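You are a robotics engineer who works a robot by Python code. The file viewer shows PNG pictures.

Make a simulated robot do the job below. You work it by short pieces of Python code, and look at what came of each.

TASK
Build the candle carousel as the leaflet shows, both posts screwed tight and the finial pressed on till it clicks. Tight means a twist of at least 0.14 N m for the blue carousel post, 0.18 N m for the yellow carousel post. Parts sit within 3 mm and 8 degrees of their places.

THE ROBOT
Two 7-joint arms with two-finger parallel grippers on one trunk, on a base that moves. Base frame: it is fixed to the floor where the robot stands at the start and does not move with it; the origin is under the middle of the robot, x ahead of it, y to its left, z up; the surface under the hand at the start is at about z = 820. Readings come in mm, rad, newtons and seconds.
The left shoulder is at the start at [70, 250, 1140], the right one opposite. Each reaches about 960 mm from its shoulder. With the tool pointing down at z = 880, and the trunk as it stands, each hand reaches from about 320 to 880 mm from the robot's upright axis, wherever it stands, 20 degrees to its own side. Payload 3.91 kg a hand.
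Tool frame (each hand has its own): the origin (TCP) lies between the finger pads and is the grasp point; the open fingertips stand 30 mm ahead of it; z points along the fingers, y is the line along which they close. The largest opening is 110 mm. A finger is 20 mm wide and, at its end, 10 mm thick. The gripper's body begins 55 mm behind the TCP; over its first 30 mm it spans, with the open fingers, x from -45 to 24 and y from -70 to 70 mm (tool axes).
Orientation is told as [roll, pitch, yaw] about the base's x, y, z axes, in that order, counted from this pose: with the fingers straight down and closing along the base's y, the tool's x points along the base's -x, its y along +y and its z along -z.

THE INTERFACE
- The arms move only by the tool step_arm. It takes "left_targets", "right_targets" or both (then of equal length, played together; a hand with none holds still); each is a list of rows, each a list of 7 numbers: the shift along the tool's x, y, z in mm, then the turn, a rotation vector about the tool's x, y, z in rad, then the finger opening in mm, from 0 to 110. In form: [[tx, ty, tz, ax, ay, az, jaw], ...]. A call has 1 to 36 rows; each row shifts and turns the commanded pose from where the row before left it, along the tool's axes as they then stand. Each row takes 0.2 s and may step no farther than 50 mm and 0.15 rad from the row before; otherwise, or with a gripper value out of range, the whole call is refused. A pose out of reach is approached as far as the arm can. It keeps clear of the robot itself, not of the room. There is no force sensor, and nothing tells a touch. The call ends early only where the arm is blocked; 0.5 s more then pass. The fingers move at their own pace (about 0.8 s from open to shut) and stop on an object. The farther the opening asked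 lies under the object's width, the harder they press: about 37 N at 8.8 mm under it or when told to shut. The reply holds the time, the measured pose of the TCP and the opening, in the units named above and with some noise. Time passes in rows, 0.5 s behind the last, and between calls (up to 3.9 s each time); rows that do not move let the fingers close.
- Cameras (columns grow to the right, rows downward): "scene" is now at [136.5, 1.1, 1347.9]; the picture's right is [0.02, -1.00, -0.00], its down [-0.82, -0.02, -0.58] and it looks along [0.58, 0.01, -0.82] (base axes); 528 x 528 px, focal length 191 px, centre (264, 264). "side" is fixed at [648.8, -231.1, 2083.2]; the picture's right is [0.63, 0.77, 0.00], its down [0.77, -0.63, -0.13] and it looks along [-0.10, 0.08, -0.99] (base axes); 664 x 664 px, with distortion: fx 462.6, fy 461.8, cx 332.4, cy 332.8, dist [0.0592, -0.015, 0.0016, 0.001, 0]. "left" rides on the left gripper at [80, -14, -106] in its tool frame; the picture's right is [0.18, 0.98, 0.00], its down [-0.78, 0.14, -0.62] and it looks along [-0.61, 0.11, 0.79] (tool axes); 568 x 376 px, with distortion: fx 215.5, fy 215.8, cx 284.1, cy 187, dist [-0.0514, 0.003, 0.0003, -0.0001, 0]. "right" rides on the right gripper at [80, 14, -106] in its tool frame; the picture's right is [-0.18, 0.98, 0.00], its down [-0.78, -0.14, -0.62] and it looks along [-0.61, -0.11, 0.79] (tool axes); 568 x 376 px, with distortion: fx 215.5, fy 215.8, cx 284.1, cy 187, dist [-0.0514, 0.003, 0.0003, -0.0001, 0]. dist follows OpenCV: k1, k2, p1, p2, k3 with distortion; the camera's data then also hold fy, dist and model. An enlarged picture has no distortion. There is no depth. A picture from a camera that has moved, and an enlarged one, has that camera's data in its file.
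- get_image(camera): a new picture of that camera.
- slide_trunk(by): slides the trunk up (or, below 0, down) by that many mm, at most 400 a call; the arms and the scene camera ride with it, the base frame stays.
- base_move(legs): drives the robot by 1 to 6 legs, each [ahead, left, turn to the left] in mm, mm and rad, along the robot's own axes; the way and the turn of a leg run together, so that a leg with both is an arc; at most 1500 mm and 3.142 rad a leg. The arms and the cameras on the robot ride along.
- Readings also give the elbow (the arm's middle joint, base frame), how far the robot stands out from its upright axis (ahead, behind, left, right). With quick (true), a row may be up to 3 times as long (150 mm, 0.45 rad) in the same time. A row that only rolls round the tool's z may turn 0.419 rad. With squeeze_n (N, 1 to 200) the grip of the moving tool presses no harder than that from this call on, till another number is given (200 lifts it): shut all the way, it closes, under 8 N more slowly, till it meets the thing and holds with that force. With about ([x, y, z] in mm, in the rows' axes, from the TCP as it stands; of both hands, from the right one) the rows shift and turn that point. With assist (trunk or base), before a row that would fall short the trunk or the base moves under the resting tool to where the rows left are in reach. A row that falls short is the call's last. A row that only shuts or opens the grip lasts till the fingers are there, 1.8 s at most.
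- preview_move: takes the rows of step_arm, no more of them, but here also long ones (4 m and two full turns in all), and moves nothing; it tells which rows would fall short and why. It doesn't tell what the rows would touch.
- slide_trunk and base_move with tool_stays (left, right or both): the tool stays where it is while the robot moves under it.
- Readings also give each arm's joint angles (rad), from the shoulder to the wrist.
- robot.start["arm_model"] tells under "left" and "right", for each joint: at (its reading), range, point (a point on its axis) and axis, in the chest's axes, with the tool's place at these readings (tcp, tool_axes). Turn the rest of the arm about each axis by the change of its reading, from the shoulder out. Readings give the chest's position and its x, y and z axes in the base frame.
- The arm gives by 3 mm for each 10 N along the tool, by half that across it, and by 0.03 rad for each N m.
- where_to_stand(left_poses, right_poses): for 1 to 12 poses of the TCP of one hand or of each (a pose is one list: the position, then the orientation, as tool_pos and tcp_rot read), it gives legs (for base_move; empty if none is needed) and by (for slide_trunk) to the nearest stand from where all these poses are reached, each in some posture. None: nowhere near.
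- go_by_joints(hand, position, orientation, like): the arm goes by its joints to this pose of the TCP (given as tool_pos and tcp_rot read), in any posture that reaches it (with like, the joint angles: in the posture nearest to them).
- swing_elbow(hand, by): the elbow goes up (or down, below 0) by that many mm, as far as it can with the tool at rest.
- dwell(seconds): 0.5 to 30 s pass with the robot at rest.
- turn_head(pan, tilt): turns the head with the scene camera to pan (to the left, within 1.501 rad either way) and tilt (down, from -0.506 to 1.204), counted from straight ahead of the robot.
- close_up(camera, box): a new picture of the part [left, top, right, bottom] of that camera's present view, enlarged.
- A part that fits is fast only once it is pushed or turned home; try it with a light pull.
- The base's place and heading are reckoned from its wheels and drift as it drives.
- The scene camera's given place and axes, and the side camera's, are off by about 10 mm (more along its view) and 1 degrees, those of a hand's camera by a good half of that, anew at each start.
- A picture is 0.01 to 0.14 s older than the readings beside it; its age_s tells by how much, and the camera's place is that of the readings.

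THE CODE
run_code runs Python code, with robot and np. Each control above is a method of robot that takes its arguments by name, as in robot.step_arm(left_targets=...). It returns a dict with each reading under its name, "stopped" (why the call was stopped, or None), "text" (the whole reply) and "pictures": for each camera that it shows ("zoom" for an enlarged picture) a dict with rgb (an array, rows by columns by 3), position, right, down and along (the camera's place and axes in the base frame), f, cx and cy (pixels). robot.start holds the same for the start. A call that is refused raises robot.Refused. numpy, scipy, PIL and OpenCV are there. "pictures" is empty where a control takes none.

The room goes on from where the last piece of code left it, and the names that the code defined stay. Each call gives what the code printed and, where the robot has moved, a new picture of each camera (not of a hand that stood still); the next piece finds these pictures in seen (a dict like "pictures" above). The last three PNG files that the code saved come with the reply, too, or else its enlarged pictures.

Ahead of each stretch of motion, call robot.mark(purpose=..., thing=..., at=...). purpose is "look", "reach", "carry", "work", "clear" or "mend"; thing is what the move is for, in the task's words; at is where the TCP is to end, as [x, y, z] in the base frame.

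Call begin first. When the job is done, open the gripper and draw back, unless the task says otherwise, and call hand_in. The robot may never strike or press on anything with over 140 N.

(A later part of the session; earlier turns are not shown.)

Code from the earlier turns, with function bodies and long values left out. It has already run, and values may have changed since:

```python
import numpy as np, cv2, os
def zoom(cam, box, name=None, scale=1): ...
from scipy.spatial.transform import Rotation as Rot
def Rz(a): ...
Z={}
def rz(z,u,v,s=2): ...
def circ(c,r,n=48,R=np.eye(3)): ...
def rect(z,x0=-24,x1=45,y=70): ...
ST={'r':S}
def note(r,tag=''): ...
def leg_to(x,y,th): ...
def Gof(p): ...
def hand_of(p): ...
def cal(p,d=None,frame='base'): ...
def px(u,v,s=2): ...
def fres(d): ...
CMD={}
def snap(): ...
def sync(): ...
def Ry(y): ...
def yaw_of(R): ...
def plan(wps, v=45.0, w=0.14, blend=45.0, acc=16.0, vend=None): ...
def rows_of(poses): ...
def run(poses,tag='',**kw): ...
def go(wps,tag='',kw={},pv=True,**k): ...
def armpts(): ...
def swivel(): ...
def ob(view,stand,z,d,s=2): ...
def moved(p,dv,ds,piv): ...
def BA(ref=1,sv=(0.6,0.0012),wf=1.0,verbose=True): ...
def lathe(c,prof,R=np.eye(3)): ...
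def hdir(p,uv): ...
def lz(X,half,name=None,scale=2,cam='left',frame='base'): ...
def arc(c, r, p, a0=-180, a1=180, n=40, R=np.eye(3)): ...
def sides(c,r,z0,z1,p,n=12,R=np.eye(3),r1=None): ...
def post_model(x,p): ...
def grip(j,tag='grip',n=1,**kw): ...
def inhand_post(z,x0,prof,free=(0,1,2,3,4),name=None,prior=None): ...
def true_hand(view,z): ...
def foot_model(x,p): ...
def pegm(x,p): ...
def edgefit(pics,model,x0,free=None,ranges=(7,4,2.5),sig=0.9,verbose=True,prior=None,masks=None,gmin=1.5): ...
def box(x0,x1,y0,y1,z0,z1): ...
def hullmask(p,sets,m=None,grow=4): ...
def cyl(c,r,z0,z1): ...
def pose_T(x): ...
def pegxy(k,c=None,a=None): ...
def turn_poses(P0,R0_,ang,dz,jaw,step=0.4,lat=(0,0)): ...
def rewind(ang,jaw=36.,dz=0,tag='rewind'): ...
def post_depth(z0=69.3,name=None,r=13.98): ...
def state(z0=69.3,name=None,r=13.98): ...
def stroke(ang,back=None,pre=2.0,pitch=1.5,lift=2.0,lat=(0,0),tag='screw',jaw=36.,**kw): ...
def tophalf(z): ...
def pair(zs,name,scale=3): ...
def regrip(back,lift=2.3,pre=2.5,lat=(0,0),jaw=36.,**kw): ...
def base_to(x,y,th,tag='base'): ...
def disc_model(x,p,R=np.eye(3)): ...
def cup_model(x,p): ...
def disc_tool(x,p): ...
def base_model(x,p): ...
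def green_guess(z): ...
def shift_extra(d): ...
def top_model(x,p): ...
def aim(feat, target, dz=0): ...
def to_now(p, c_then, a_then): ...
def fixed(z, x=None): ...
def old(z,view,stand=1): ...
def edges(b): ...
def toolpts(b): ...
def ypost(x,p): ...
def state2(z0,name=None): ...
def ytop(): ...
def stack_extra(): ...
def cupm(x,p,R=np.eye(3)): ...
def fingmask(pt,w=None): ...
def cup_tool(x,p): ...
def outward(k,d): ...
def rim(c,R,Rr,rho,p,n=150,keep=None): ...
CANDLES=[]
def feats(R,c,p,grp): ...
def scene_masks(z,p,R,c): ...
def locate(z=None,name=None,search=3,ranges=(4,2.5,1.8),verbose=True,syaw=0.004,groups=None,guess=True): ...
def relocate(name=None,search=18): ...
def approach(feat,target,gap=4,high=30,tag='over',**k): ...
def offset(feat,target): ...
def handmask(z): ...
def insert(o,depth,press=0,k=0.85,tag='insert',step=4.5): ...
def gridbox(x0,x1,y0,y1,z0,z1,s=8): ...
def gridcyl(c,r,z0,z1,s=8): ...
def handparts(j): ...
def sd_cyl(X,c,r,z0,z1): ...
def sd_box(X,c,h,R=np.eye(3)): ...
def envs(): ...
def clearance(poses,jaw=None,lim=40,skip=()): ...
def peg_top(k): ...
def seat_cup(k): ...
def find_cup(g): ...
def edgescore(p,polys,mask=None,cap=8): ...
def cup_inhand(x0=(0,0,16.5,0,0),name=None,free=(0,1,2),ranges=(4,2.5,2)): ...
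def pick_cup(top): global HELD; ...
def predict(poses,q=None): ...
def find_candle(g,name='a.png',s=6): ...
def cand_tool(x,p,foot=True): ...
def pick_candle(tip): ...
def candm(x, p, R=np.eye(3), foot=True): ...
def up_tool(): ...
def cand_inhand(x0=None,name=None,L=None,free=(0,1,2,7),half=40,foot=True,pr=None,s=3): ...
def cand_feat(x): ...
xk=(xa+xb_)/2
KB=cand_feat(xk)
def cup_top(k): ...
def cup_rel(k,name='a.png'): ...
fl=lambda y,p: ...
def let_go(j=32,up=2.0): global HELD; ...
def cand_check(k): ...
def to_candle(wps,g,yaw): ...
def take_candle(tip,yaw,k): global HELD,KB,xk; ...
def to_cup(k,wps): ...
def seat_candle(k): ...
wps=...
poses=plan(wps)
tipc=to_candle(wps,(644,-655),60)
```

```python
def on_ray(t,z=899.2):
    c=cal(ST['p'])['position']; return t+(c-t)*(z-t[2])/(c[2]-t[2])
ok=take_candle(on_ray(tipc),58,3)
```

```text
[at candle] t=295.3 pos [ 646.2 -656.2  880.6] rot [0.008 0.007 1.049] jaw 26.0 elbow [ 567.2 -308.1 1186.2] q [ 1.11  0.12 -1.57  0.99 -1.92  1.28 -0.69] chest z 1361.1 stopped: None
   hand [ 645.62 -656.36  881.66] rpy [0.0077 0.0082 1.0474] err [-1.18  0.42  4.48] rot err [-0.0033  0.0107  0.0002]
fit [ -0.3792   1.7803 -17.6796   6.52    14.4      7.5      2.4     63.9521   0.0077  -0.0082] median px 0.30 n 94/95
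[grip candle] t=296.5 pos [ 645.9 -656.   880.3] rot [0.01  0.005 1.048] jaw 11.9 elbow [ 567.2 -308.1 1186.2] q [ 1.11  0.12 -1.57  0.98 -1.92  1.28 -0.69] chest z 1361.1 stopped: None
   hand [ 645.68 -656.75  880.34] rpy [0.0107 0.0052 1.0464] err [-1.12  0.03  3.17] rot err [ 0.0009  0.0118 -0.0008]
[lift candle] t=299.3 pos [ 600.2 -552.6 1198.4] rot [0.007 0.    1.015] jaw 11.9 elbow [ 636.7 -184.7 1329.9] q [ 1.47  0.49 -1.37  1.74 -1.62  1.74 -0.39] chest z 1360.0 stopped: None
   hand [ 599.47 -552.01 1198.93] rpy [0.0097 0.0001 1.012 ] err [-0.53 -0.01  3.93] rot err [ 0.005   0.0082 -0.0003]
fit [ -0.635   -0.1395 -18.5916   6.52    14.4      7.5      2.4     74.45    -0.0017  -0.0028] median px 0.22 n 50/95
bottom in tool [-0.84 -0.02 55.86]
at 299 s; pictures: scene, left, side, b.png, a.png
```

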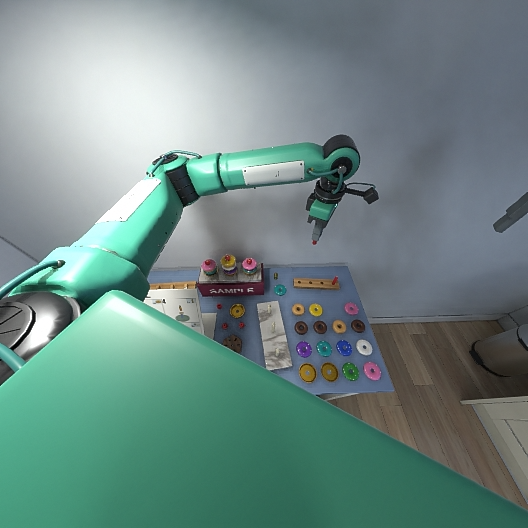

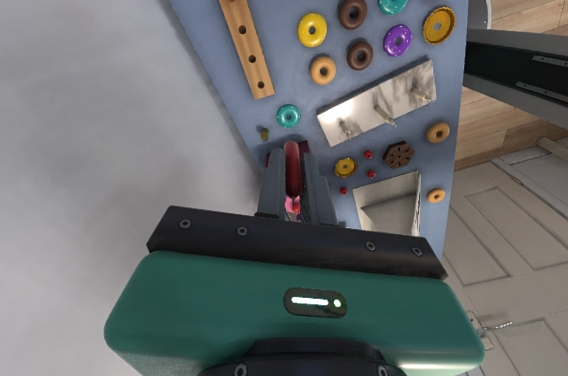

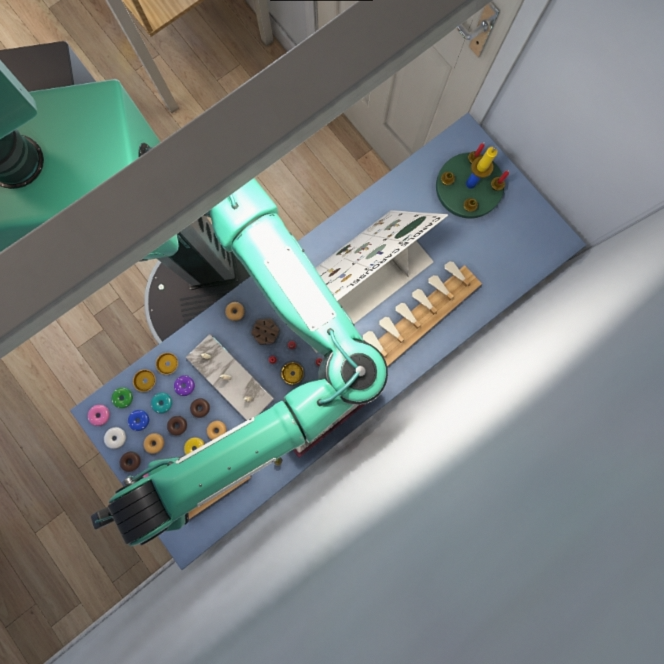

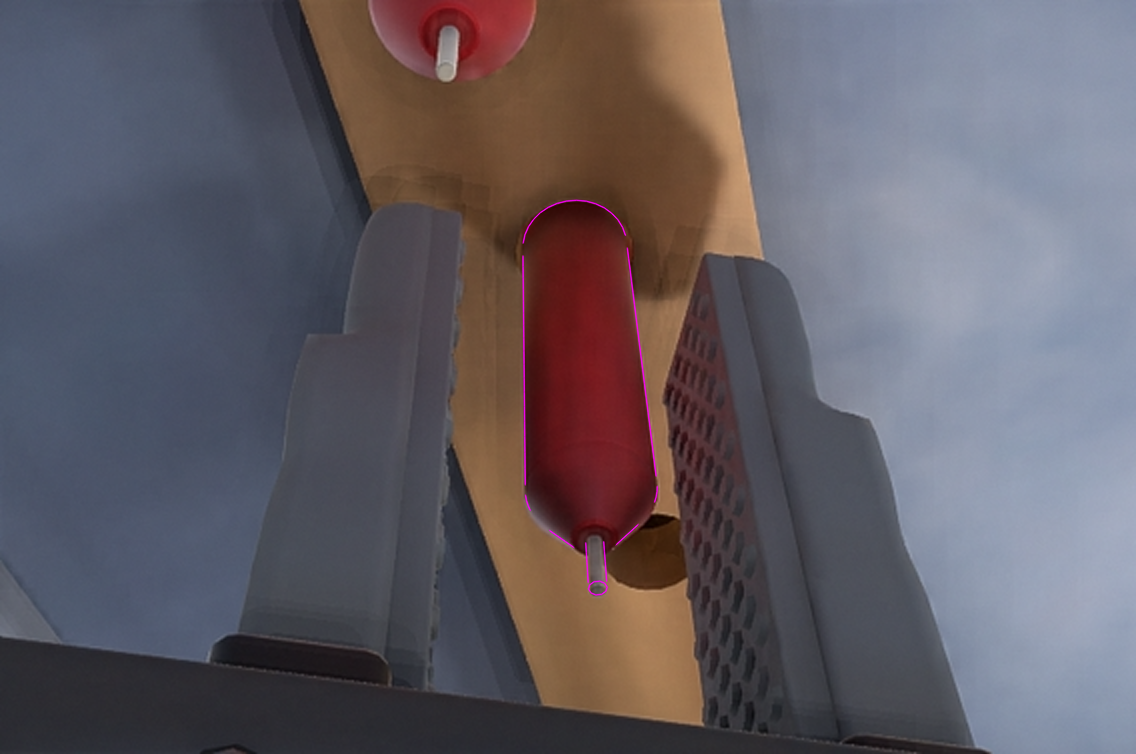

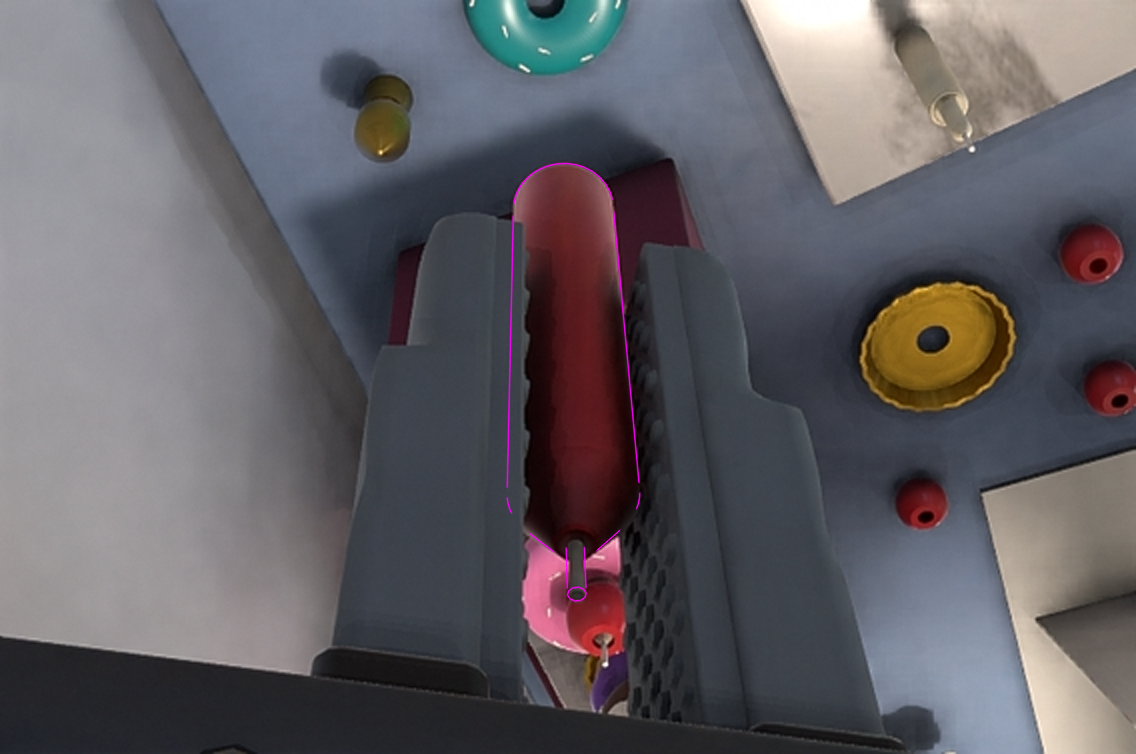

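```python
hv=outward(3,12); hv[2]=1000
wps=[((540,200,1195),np.radians(115),None),((515,360,1160),np.radians(130),None),(hv+[3,-3,55],np.radians(134),None),(hv,np.radians(135),None)]
to_cup(3,wps)
```

```text
[base] t=301.9 pos [ 565.6  -77.2 1198.1] rot [0.011 0.004 1.557] jaw 11.9 elbow [ 407.1  255.5 1328. ] q [ 1.47  0.49 -1.37  1.74 -1.62  1.74 -0.39] chest z 1359.6 stopped: None
   robot [-2.2, -189.3, 0.05]
   cmd carried [ 566.77  -81.33 1195.  ] 1.5613 measured [ 565.21  -76.21 1198.41] [0.0089 0.0028 1.5575]
clearance (16 rows): box-post 37@15
predict: end q [ 1.12  1.3  -1.45  1.57 -1.7   1.26 -0.55] err 0.0 elbow [ 152.51  450.94 1306.23] arm centreline to {'leaflet': 185, 'wallL': 171, 'wallB': 211, 'post': 168, 'sample': 352} q7 range -0.56 -0.38
[hover cup] t=306.0 pos [ 497.   387.9 1002.3] rot [ 0.013 -0.003  2.352] jaw 11.9 elbow [ 147.   453.1 1307.4] q [ 1.13  1.31 -1.46  1.59 -1.68  1.27 -0.55] chest z 1357.4 stopped: None
   hand [ 495.82  388.87 1002.19] rpy [ 0.014  -0.0011  2.3493] err [-2.65  2.07  2.19] rot err [-0.0091  0.0107 -0.0069]
carousel now [440.29 443.08 838.  ] moved [-1.71 -3.58  0.  ] angle 43.78
  true hand [ 498.41  386.74 1001.17]  minus cmd [-0.06 -0.05  1.17] rot-cmd [-0.0104  0.0096  0.0002] | fit z 839.16 tilt 0.0013 0.0011
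at 306 s; pictures: scene, right, left, side, b.png
```

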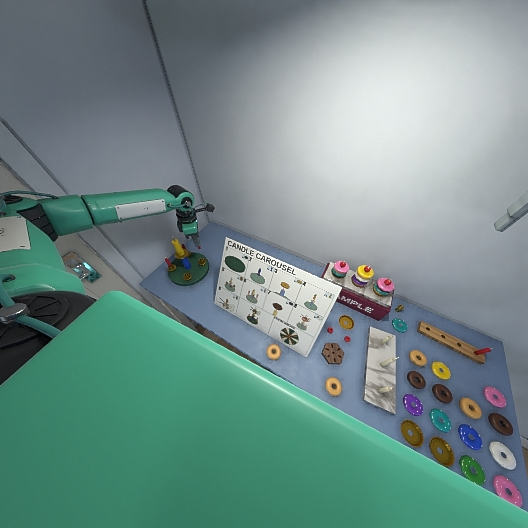

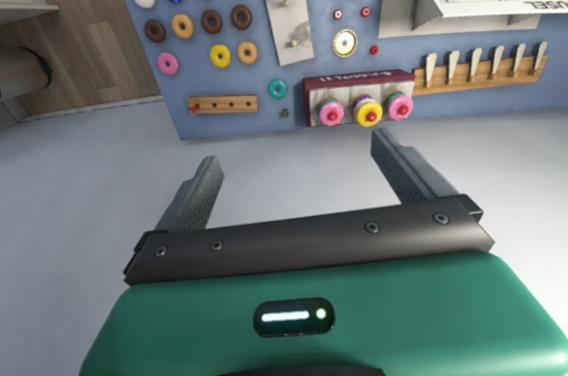

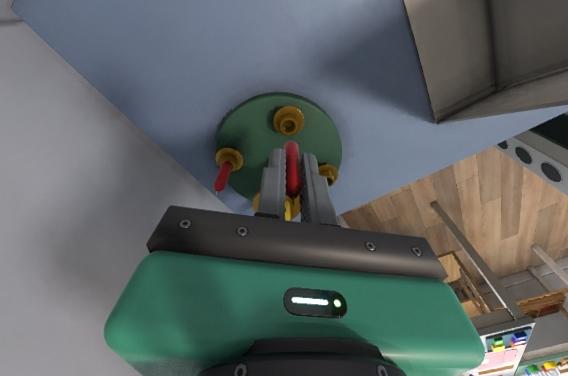

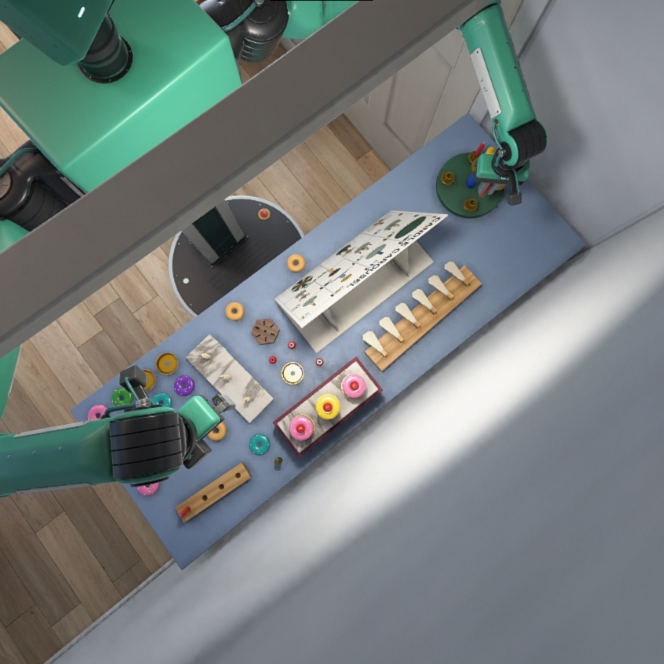

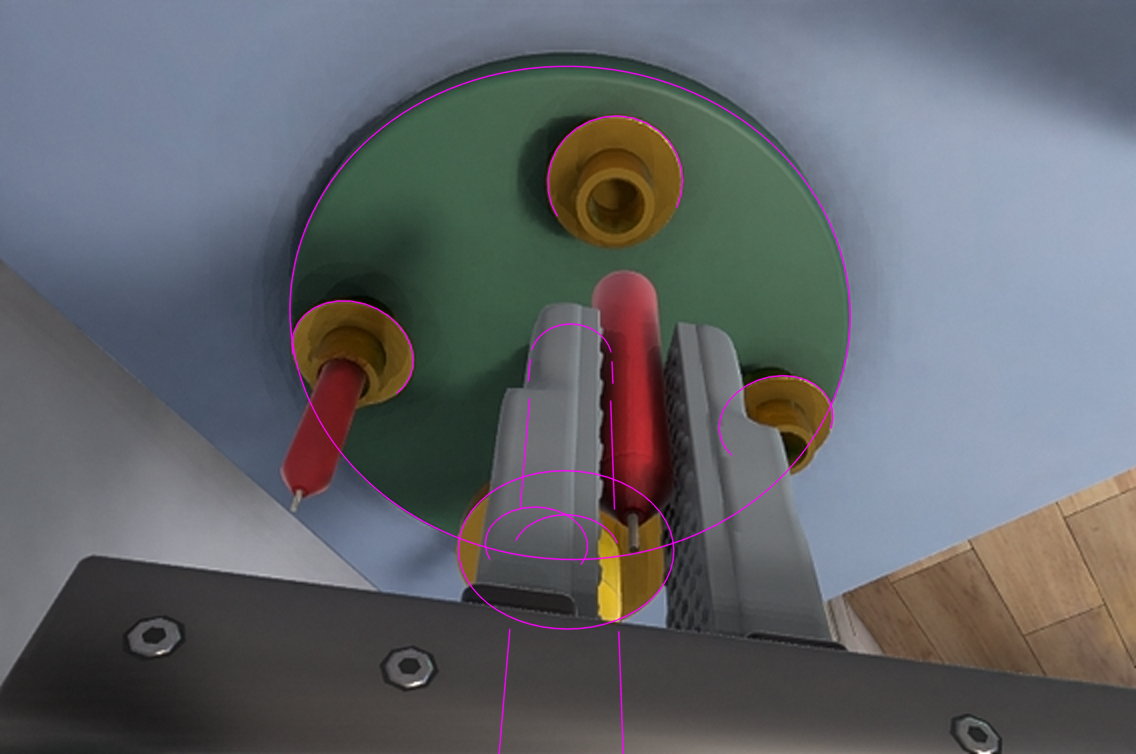

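```python
def level(Rm=None,k=1.0):
    # take the measured lean into the tracked command, so that the next upright aim removes it
    Rm=ST['Rt'] if Rm is None else Rm; v=Rot.from_matrix(Rm@CMD['R'].T).as_rotvec()*[1,1,0]*k
    CMD['R']=Rot.from_rotvec(v).as_matrix()@CMD['R']; return v
def approach(feat,target,gap=4,high=30,tag='over',Rw=None,**k):
    level(); Rw=Ry(yaw_of(CMD['R'])) if Rw is None else Rw
    Rn=Rw@CMD['R'].T@ST['Rt']
    P=CMD['P']+(np.array(target)-(ST['Th']+Rn@feat))+[0,0,gap]; k=dict(dict(v=30,acc=11,vend=2.5,blend=20),**k)
    go([(np.r_[P[:2],min(P[2]+high,CMD['P'][2]-2)],Rw,None),(P,None,None)],tag,**k)
ok=seat_candle(3)
```

```text
[over] t=307.4 pos [487.5 391.6 933.2] rot [-0.005 -0.003  2.355] jaw 11.9 elbow [ 152.6  448.7 1286.1] q [ 1.03  1.27 -1.49  1.53 -1.73  1.12 -0.54] chest z 1357.4 stopped: None
   hand [485.51 392.75 935.01] rpy [-0.0063 -0.0025  2.3543] err [-3.82  1.43  2.83] rot err [ 0.0062 -0.0027 -0.0019]
  true hand [489.19 389.97 934.13]  minus cmd [-0.13 -1.35  1.94] rot-cmd [ 0.0065 -0.003   0.0039] | fit z 838.88 tilt -0.0002 0.0003
fit [-1.6828 -1.036  61.3171 -0.0067  0.0024] median px 0.22 n 110/148
  foot minus mouth (direct) [-0.14 -1.35  5.45]  cup off its model [0.23 0.41 0.83]
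[insert] t=309.0 pos [487.5 393.  915. ] rot [-0.006 -0.004  2.358] jaw 11.9 elbow [ 160.5  445.4 1282.1] q [ 1.    1.24 -1.5   1.49 -1.74  1.09 -0.55] chest z 1358.6 stopped: None
   hand [486.62 392.6  915.71] rpy [-0.0093 -0.003   2.3559] err [-2.82  0.13  6.57] rot err [ 0.0086 -0.0044 -0.0003]
  true hand [488.85 391.08 914.32]  minus cmd [-0.59 -1.39  5.18] rot-cmd [ 0.0084 -0.0042  0.0041] | fit z 839.40 tilt 0.0003 -0.0002
fit [ -0.488   -0.1395 -18.7942   6.52    14.4      7.5      2.4     74.45    -0.0017  -0.0028] median px 0.37 n 33/79
tip [-0.41 -0.96 95.12]
[open] t=309.9 pos [487.6 393.  914.7] rot [-0.004 -0.004  2.356] jaw 26.1 elbow [ 160.2  443.2 1279.8] q [ 1.    1.24 -1.49  1.49 -1.74  1.09 -0.55] chest z 1358.7 stopped: None
   hand [485.85 393.46 915.57] rpy [-0.003  -0.0038  2.3566] err [-3.58  0.99  2.93] rot err [0.0049 0.0006 0.0004]
fit [ -1.5736  -0.3307 -18.5465   6.52    14.4      7.5      2.4     58.      -0.0056   0.0038] median px 0.28 n 79/79
standing candle: tip [-0.73  0.26 94.73] side tilt -0.003
at 310 s; pictures: scene, left, side, b.png, a.png
```

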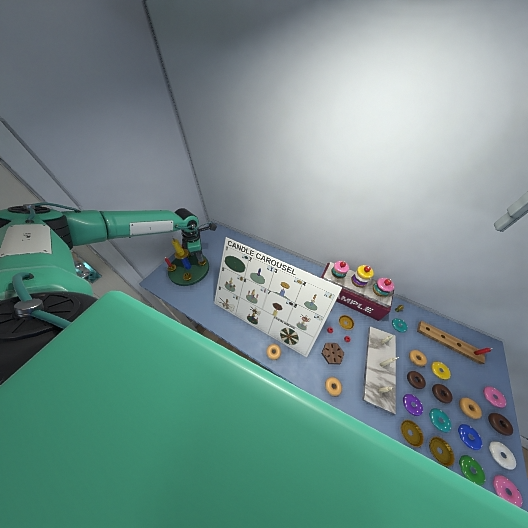

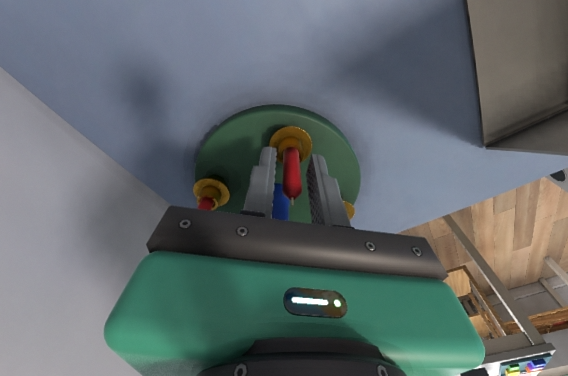

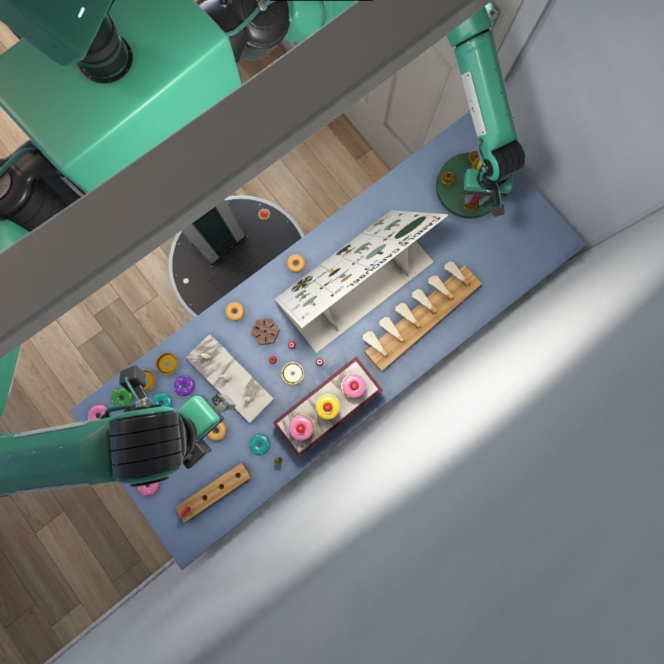

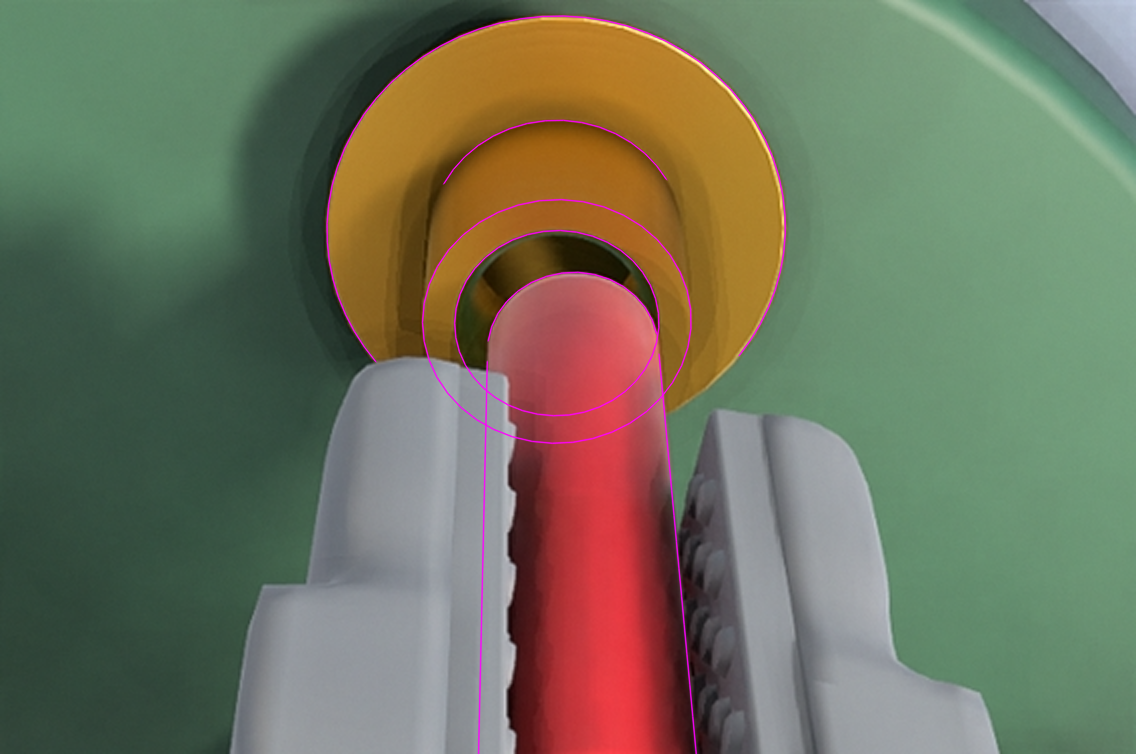

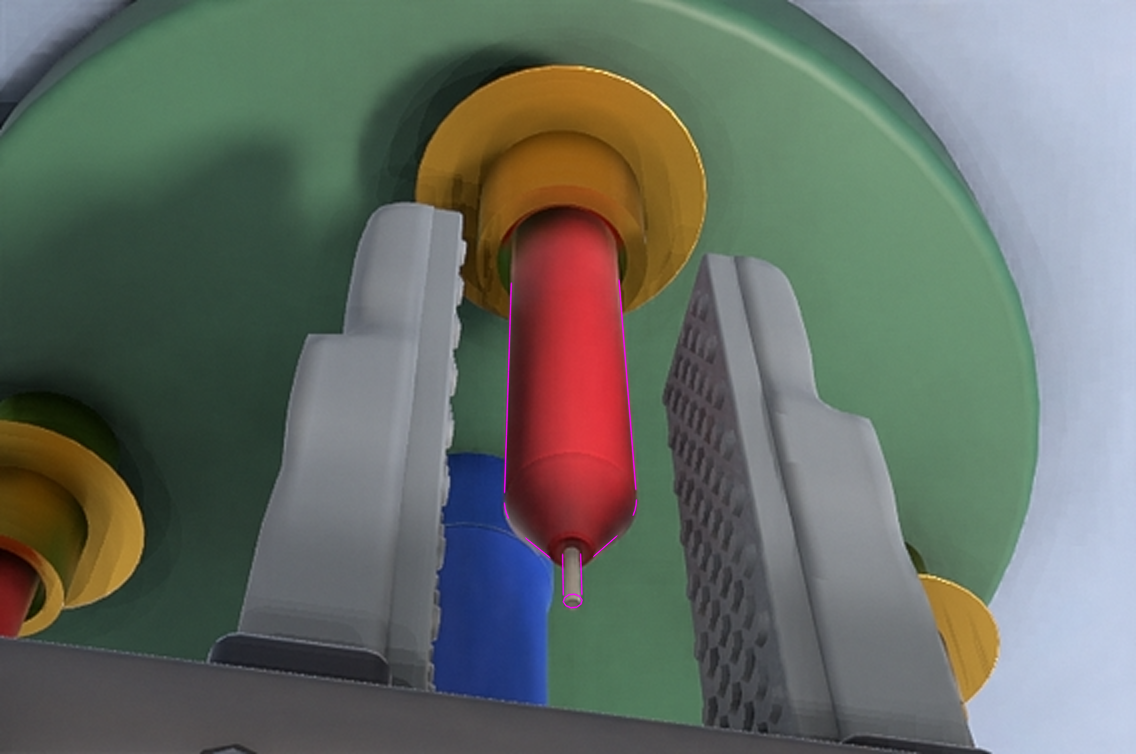

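```python
def approach(feat,target,gap=4,high=30,tag='over',Rw=None,lev=0.55,**k):
    level(k=lev); Rw=Ry(yaw_of(CMD['R'])) if Rw is None else Rw
    P=CMD['P']+(np.array(target)-(ST['Th']+Rw@feat))+[0,0,gap]; k=dict(dict(v=30,acc=11,vend=2.5,blend=20),**k)
    go([(np.r_[P[:2],min(P[2]+high,CMD['P'][2]-2)],Rw,None),(P,None,None)],tag,**k)
level(k=0.6)
wps=[(np.r_[outward(3,4)[:2],1005],np.radians(135),None),((515,360,1160),np.radians(110),None),((540,200,1195),np.radians(75),None),((565,-86,1195),np.radians(25),26)]
poses=plan(wps); m=clearance(poses); predict(poses)
tipc=to_candle(wps,(640.5,-705),12)
```

```text
clearance (19 rows): fing-candle3 6@0; box-post 12@0; fing-cup3 16@0; wrist-post 28@0; body-post 33@0; fing-post 33@0; body-candle3 39@0
predict: end q [ 1.47  0.46 -1.37  1.72 -1.64  1.73 -1.51] err 0.0 elbow [ 412.81  246.65 1326.07] arm centreline to {'leaflet': 165, 'wallL': 169, 'wallB': 210, 'post': 102, 'sample': 348} q7 range -1.51 -0.54
[lift] t=314.8 pos [ 560.9  -86.8 1194.2] rot [0.001 0.    0.439] jaw 26.1 elbow [ 409.3  245.5 1327.3] q [ 1.46  0.47 -1.37  1.75 -1.64  1.74 -1.49] chest z 1361.5 stopped: None
   hand [ 559.95  -87.6  1194.75] rpy [ 0.0026 -0.0001  0.437 ] err [-5.05 -1.6  -0.25] rot err [0.0025 0.001  0.0006]
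[base] t=317.2 pos [ 593.7 -558.3 1194.2] rot [ 0.003  0.001 -0.113] jaw 26.1 elbow [ 641.7 -192.3 1324.7] q [ 1.46  0.47 -1.37  1.75 -1.64  1.74 -1.49] chest z 1361.1 stopped: None
   robot [62.8, -345.7, -0.502]
   cmd carried [ 599.98 -555.09 1195.  ] -0.1157 measured [ 592.51 -559.12 1194.13] [ 0.0024  0.     -0.115 ]
clearance (9 rows): 
predict: end q [ 1.11 -0.05 -1.55  0.72 -1.92  1.26 -1.61] err 0.0 elbow [ 536.86 -369.77 1185.11] arm centreline to {'leaflet': 179, 'wallL': 787, 'wallB': 133, 'post': 690, 'sample': 131} q7 range -1.61 -1.46
[hover candle] t=319.5 pos [ 642.9 -700.9  953.4] rot [0.005 0.    0.21 ] jaw 26.1 elbow [ 572.3 -341.4 1221.3] q [ 1.21  0.04 -1.53  0.95 -1.89  1.38 -1.5 ] chest z 1361.6 stopped: None
   hand [ 641.77 -701.38  952.63] rpy [ 0.0039 -0.001   0.209 ] err [-0.73  2.62 -2.37] rot err [ 0.004  -0.0001 -0.0004]
fit [ 637.1165 -708.2132  897.7783    6.52     14.4       7.5       2.4      65.5074] median px 0.27 n 91/93
at 320 s; pictures: scene, right, left, side, a.png
```

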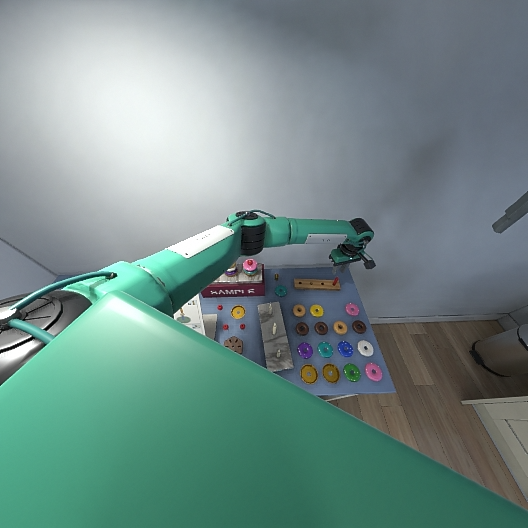

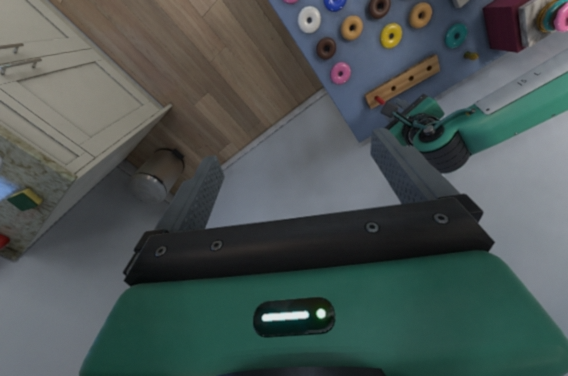

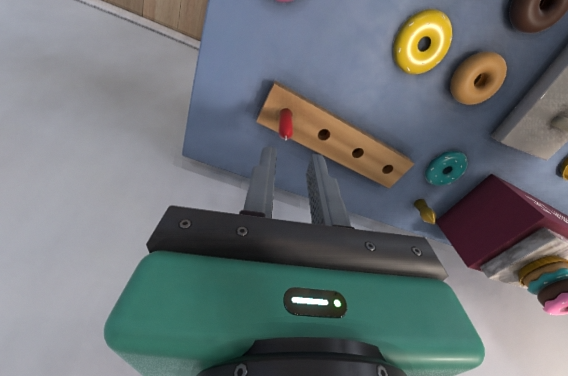

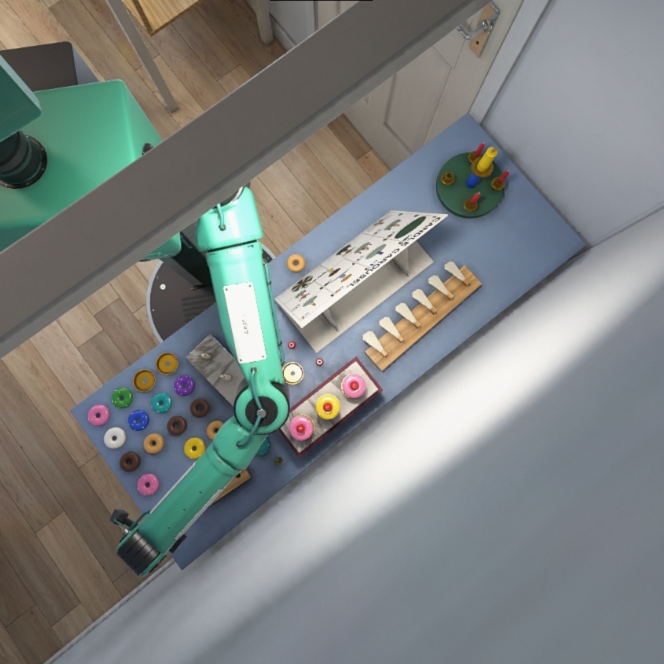

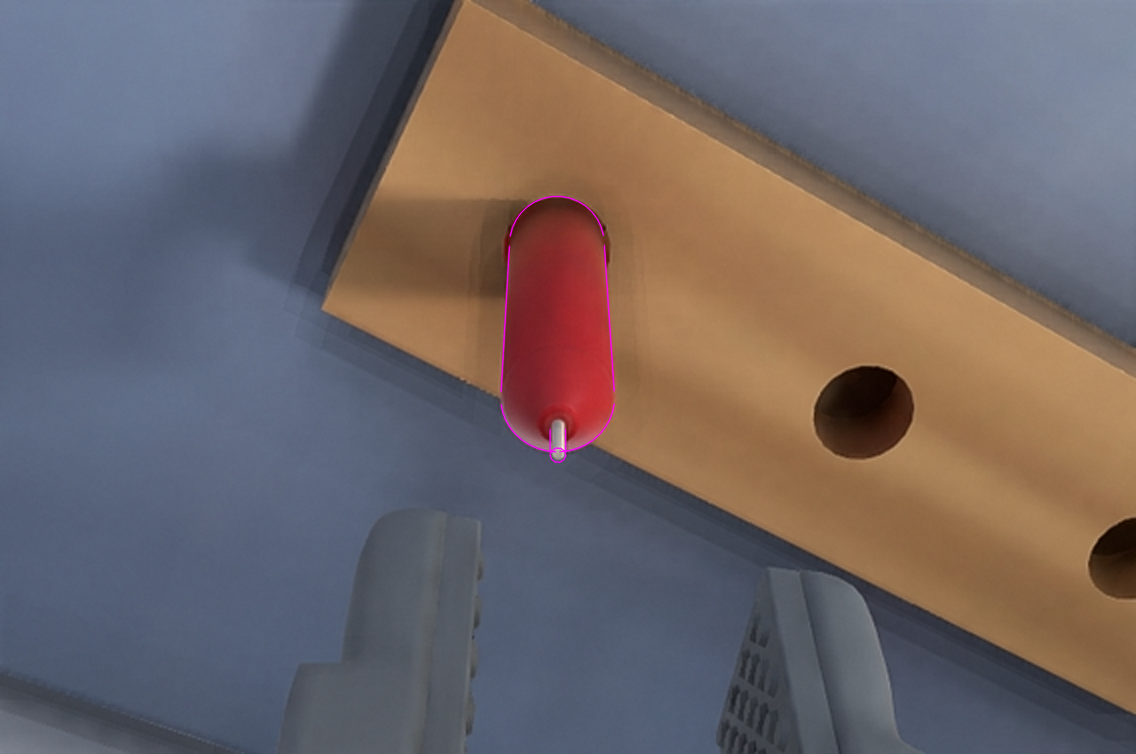

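```python
Z['fin_c4']=lz([688,-452,842],35,'c.png')
ok=take_candle(on_ray(tipc),2,2)
```

```text
[at candle] t=321.2 pos [ 638.7 -709.2  880.6] rot [0.005 0.    0.21 ] jaw 26.1 elbow [ 540.4 -367.6 1189.6] q [ 1.12 -0.05 -1.56  0.74 -1.91  1.27 -1.58] chest z 1361.6 stopped: None
   hand [ 636.74 -709.31  881.4 ] rpy [0.0039 0.0006 0.2077] err [-0.47  1.79 -1.16] rot err [ 0.0037  0.0014 -0.0017]
fit [  0.4317   1.5061 -18.4529   6.52    14.4      7.5      2.4     63.4832   0.0039  -0.0006] median px 0.38 n 94/95
[grip candle] t=322.6 pos [ 638.4 -710.8  879.6] rot [0.004 0.002 0.21 ] jaw 12.2 elbow [ 536.1 -370.9 1189.9] q [ 1.12 -0.05 -1.56  0.74 -1.91  1.27 -1.59] chest z 1361.6 stopped: None
   hand [ 635.66 -710.52  880.58] rpy [0.002  0.0031 0.2069] err [-1.56  0.57 -1.98] rot err [ 0.0013  0.0034 -0.0025]
[lift candle] t=326.2 pos [ 600.5 -551.6 1194.5] rot [ 0.006 -0.001  0.033] jaw 12.2 elbow [ 639.9 -186.5 1328.5] q [ 1.46  0.48 -1.37  1.75 -1.64  1.74 -1.36] chest z 1363.3 stopped: None
   hand [ 599.1  -550.93 1194.99] rpy [ 0.0071 -0.001   0.0316] err [-0.9   1.07 -0.01] rot err [ 0.0071 -0.0008 -0.0033]
fit [ -0.5515   0.0193 -18.0473   6.52    14.4      7.5      2.4     74.45     0.0016  -0.0007] median px 0.25 n 53/95
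bottom in tool [-0.61 -0.1  56.4 ]
at 326 s; pictures: scene, left, side, c.png, b.png, a.png
```

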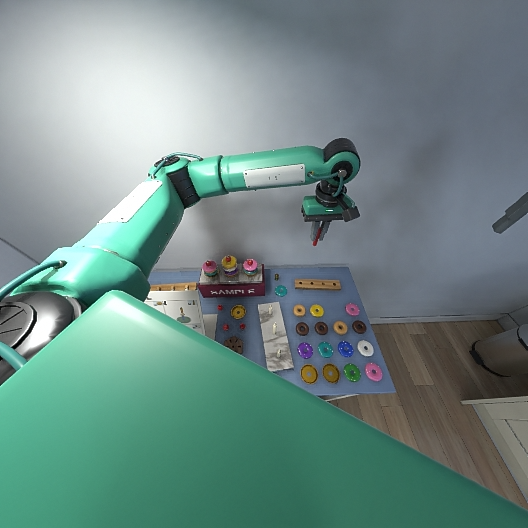

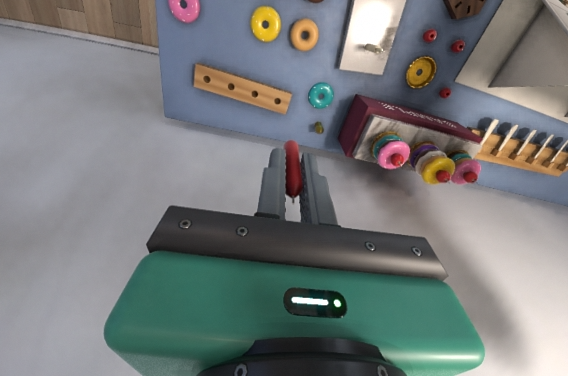

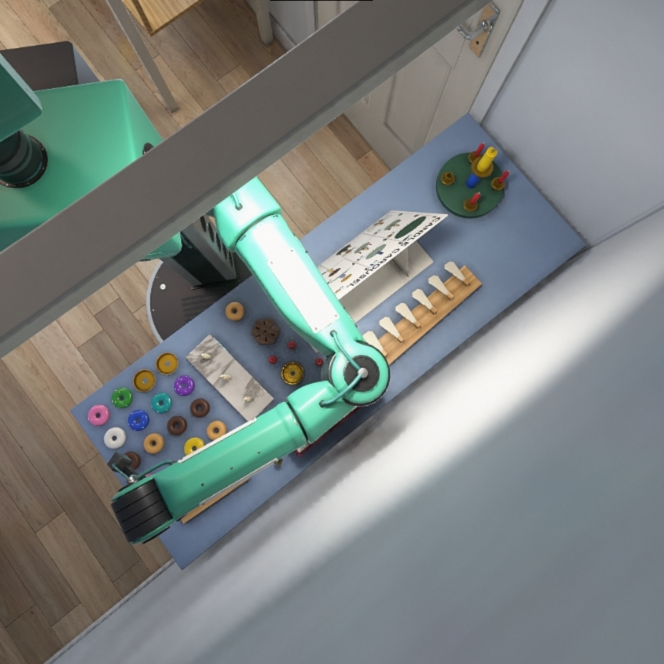

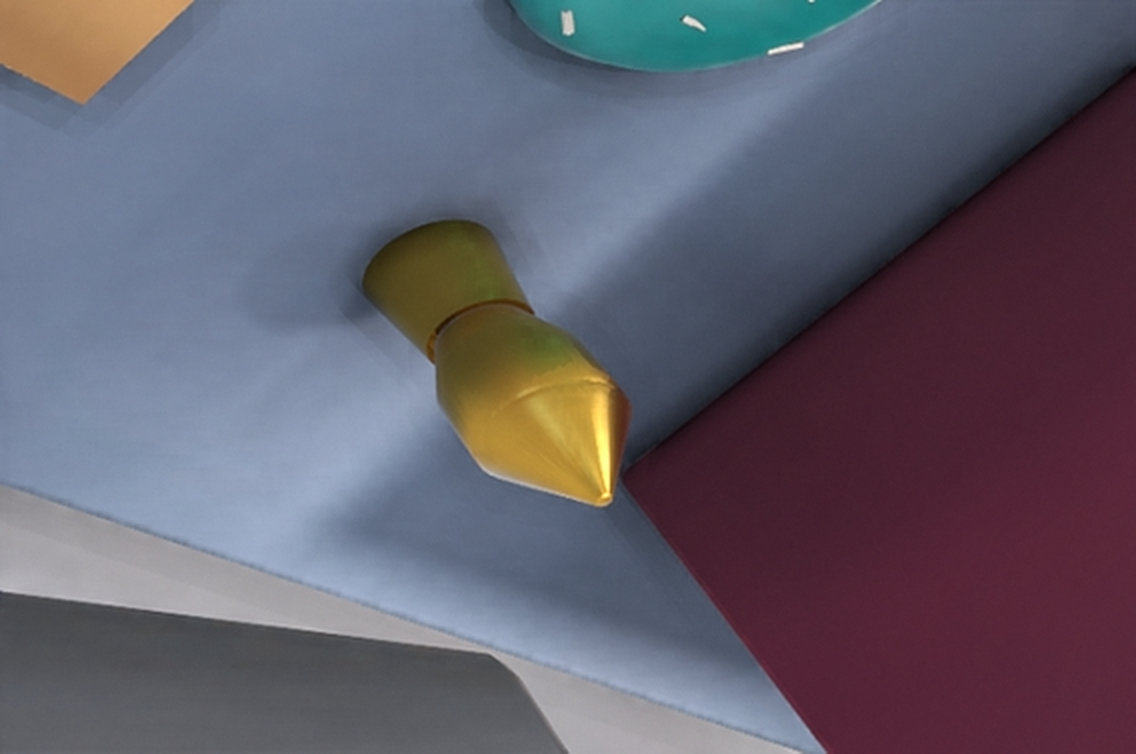

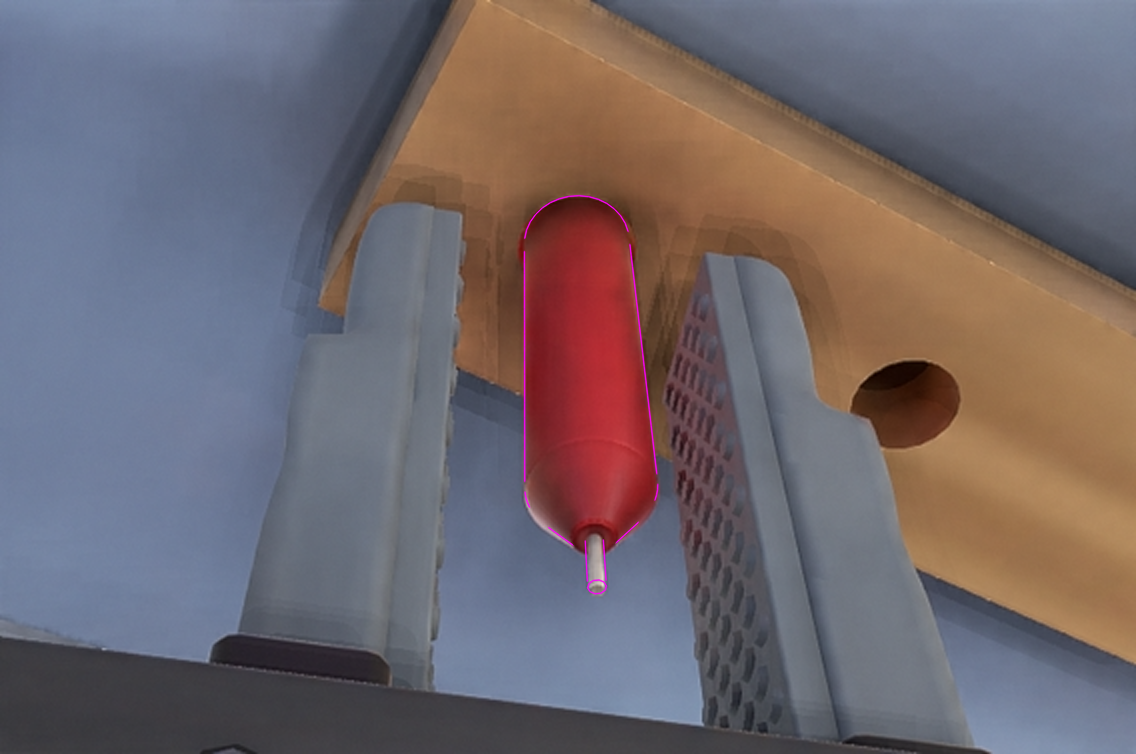

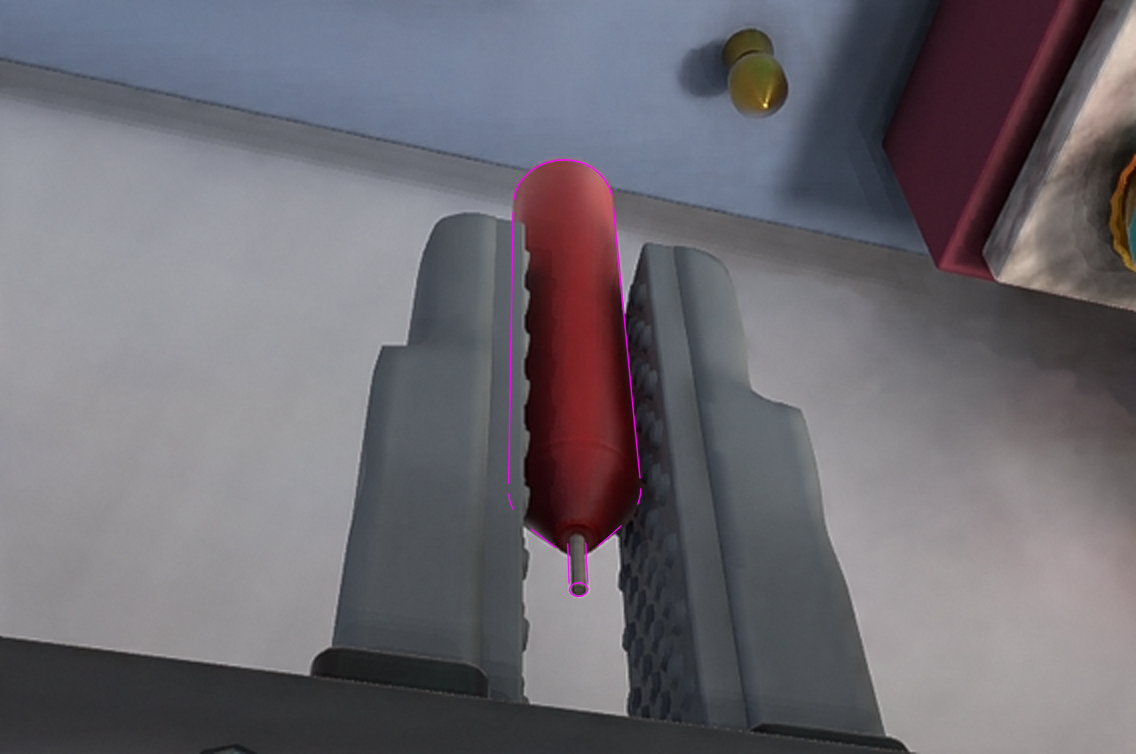

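```python
hv=outward(2,12); hv[2]=1000
wps=[((490,200,1200),np.radians(50),None),((395,350,1160),np.radians(58),None),(hv+[-3,-3,55],np.radians(60),None),(hv,np.radians(60),None)]
to_cup(2,wps)
```

```text
[base] t=328.6 pos [ 565.7  -77.1 1194.7] rot [ 0.003 -0.002  0.578] jaw 12.2 elbow [ 410.2  255.  1326.5] q [ 1.46  0.48 -1.36  1.75 -1.65  1.74 -1.36] chest z 1362.9 stopped: None
   robot [-2.3, -184.9, 0.043]
   cmd carried [ 564.13  -82.99 1195.  ] 0.5799 measured [ 564.63  -78.01 1193.52] [ 0.0004 -0.0002  0.5764]
clearance (17 rows): box-post 35@16
predict: end q [ 1.08  1.57 -1.55  1.89 -1.73  1.12 -1.78] err 0.0 elbow [  59.1   470.82 1353.01] arm centreline to {'leaflet': 219, 'wallL': 154, 'wallB': 214, 'post': 169, 'sample': 352} q7 range -1.78 -1.36
[hover cup] t=333.2 pos [382.7 385.3 998.7] rot [0.001 0.    1.05 ] jaw 12.2 elbow [  58.4  468.9 1353.2] q [ 0.98  1.57 -1.45  1.9  -1.74  1.13 -1.77] chest z 1361.9 stopped: None
   hand [381.45 384.67 999.78] rpy [0.0023 0.0007 1.0481] err [ 0.58 -1.47 -0.22] rot err [0.0005 0.0024 0.0009]
carousel now [437.75 444.16 838.  ] moved [-2.54  1.08  0.  ] angle 43.58
  true hand [380.78 385.98 997.94]  minus cmd [-0.09 -0.16 -2.06] rot-cmd [0.0021 0.0012 0.0002] | fit z 839.68 tilt -0.0015 0.0012
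at 333 s; pictures: scene, right, left, side, b.png
```

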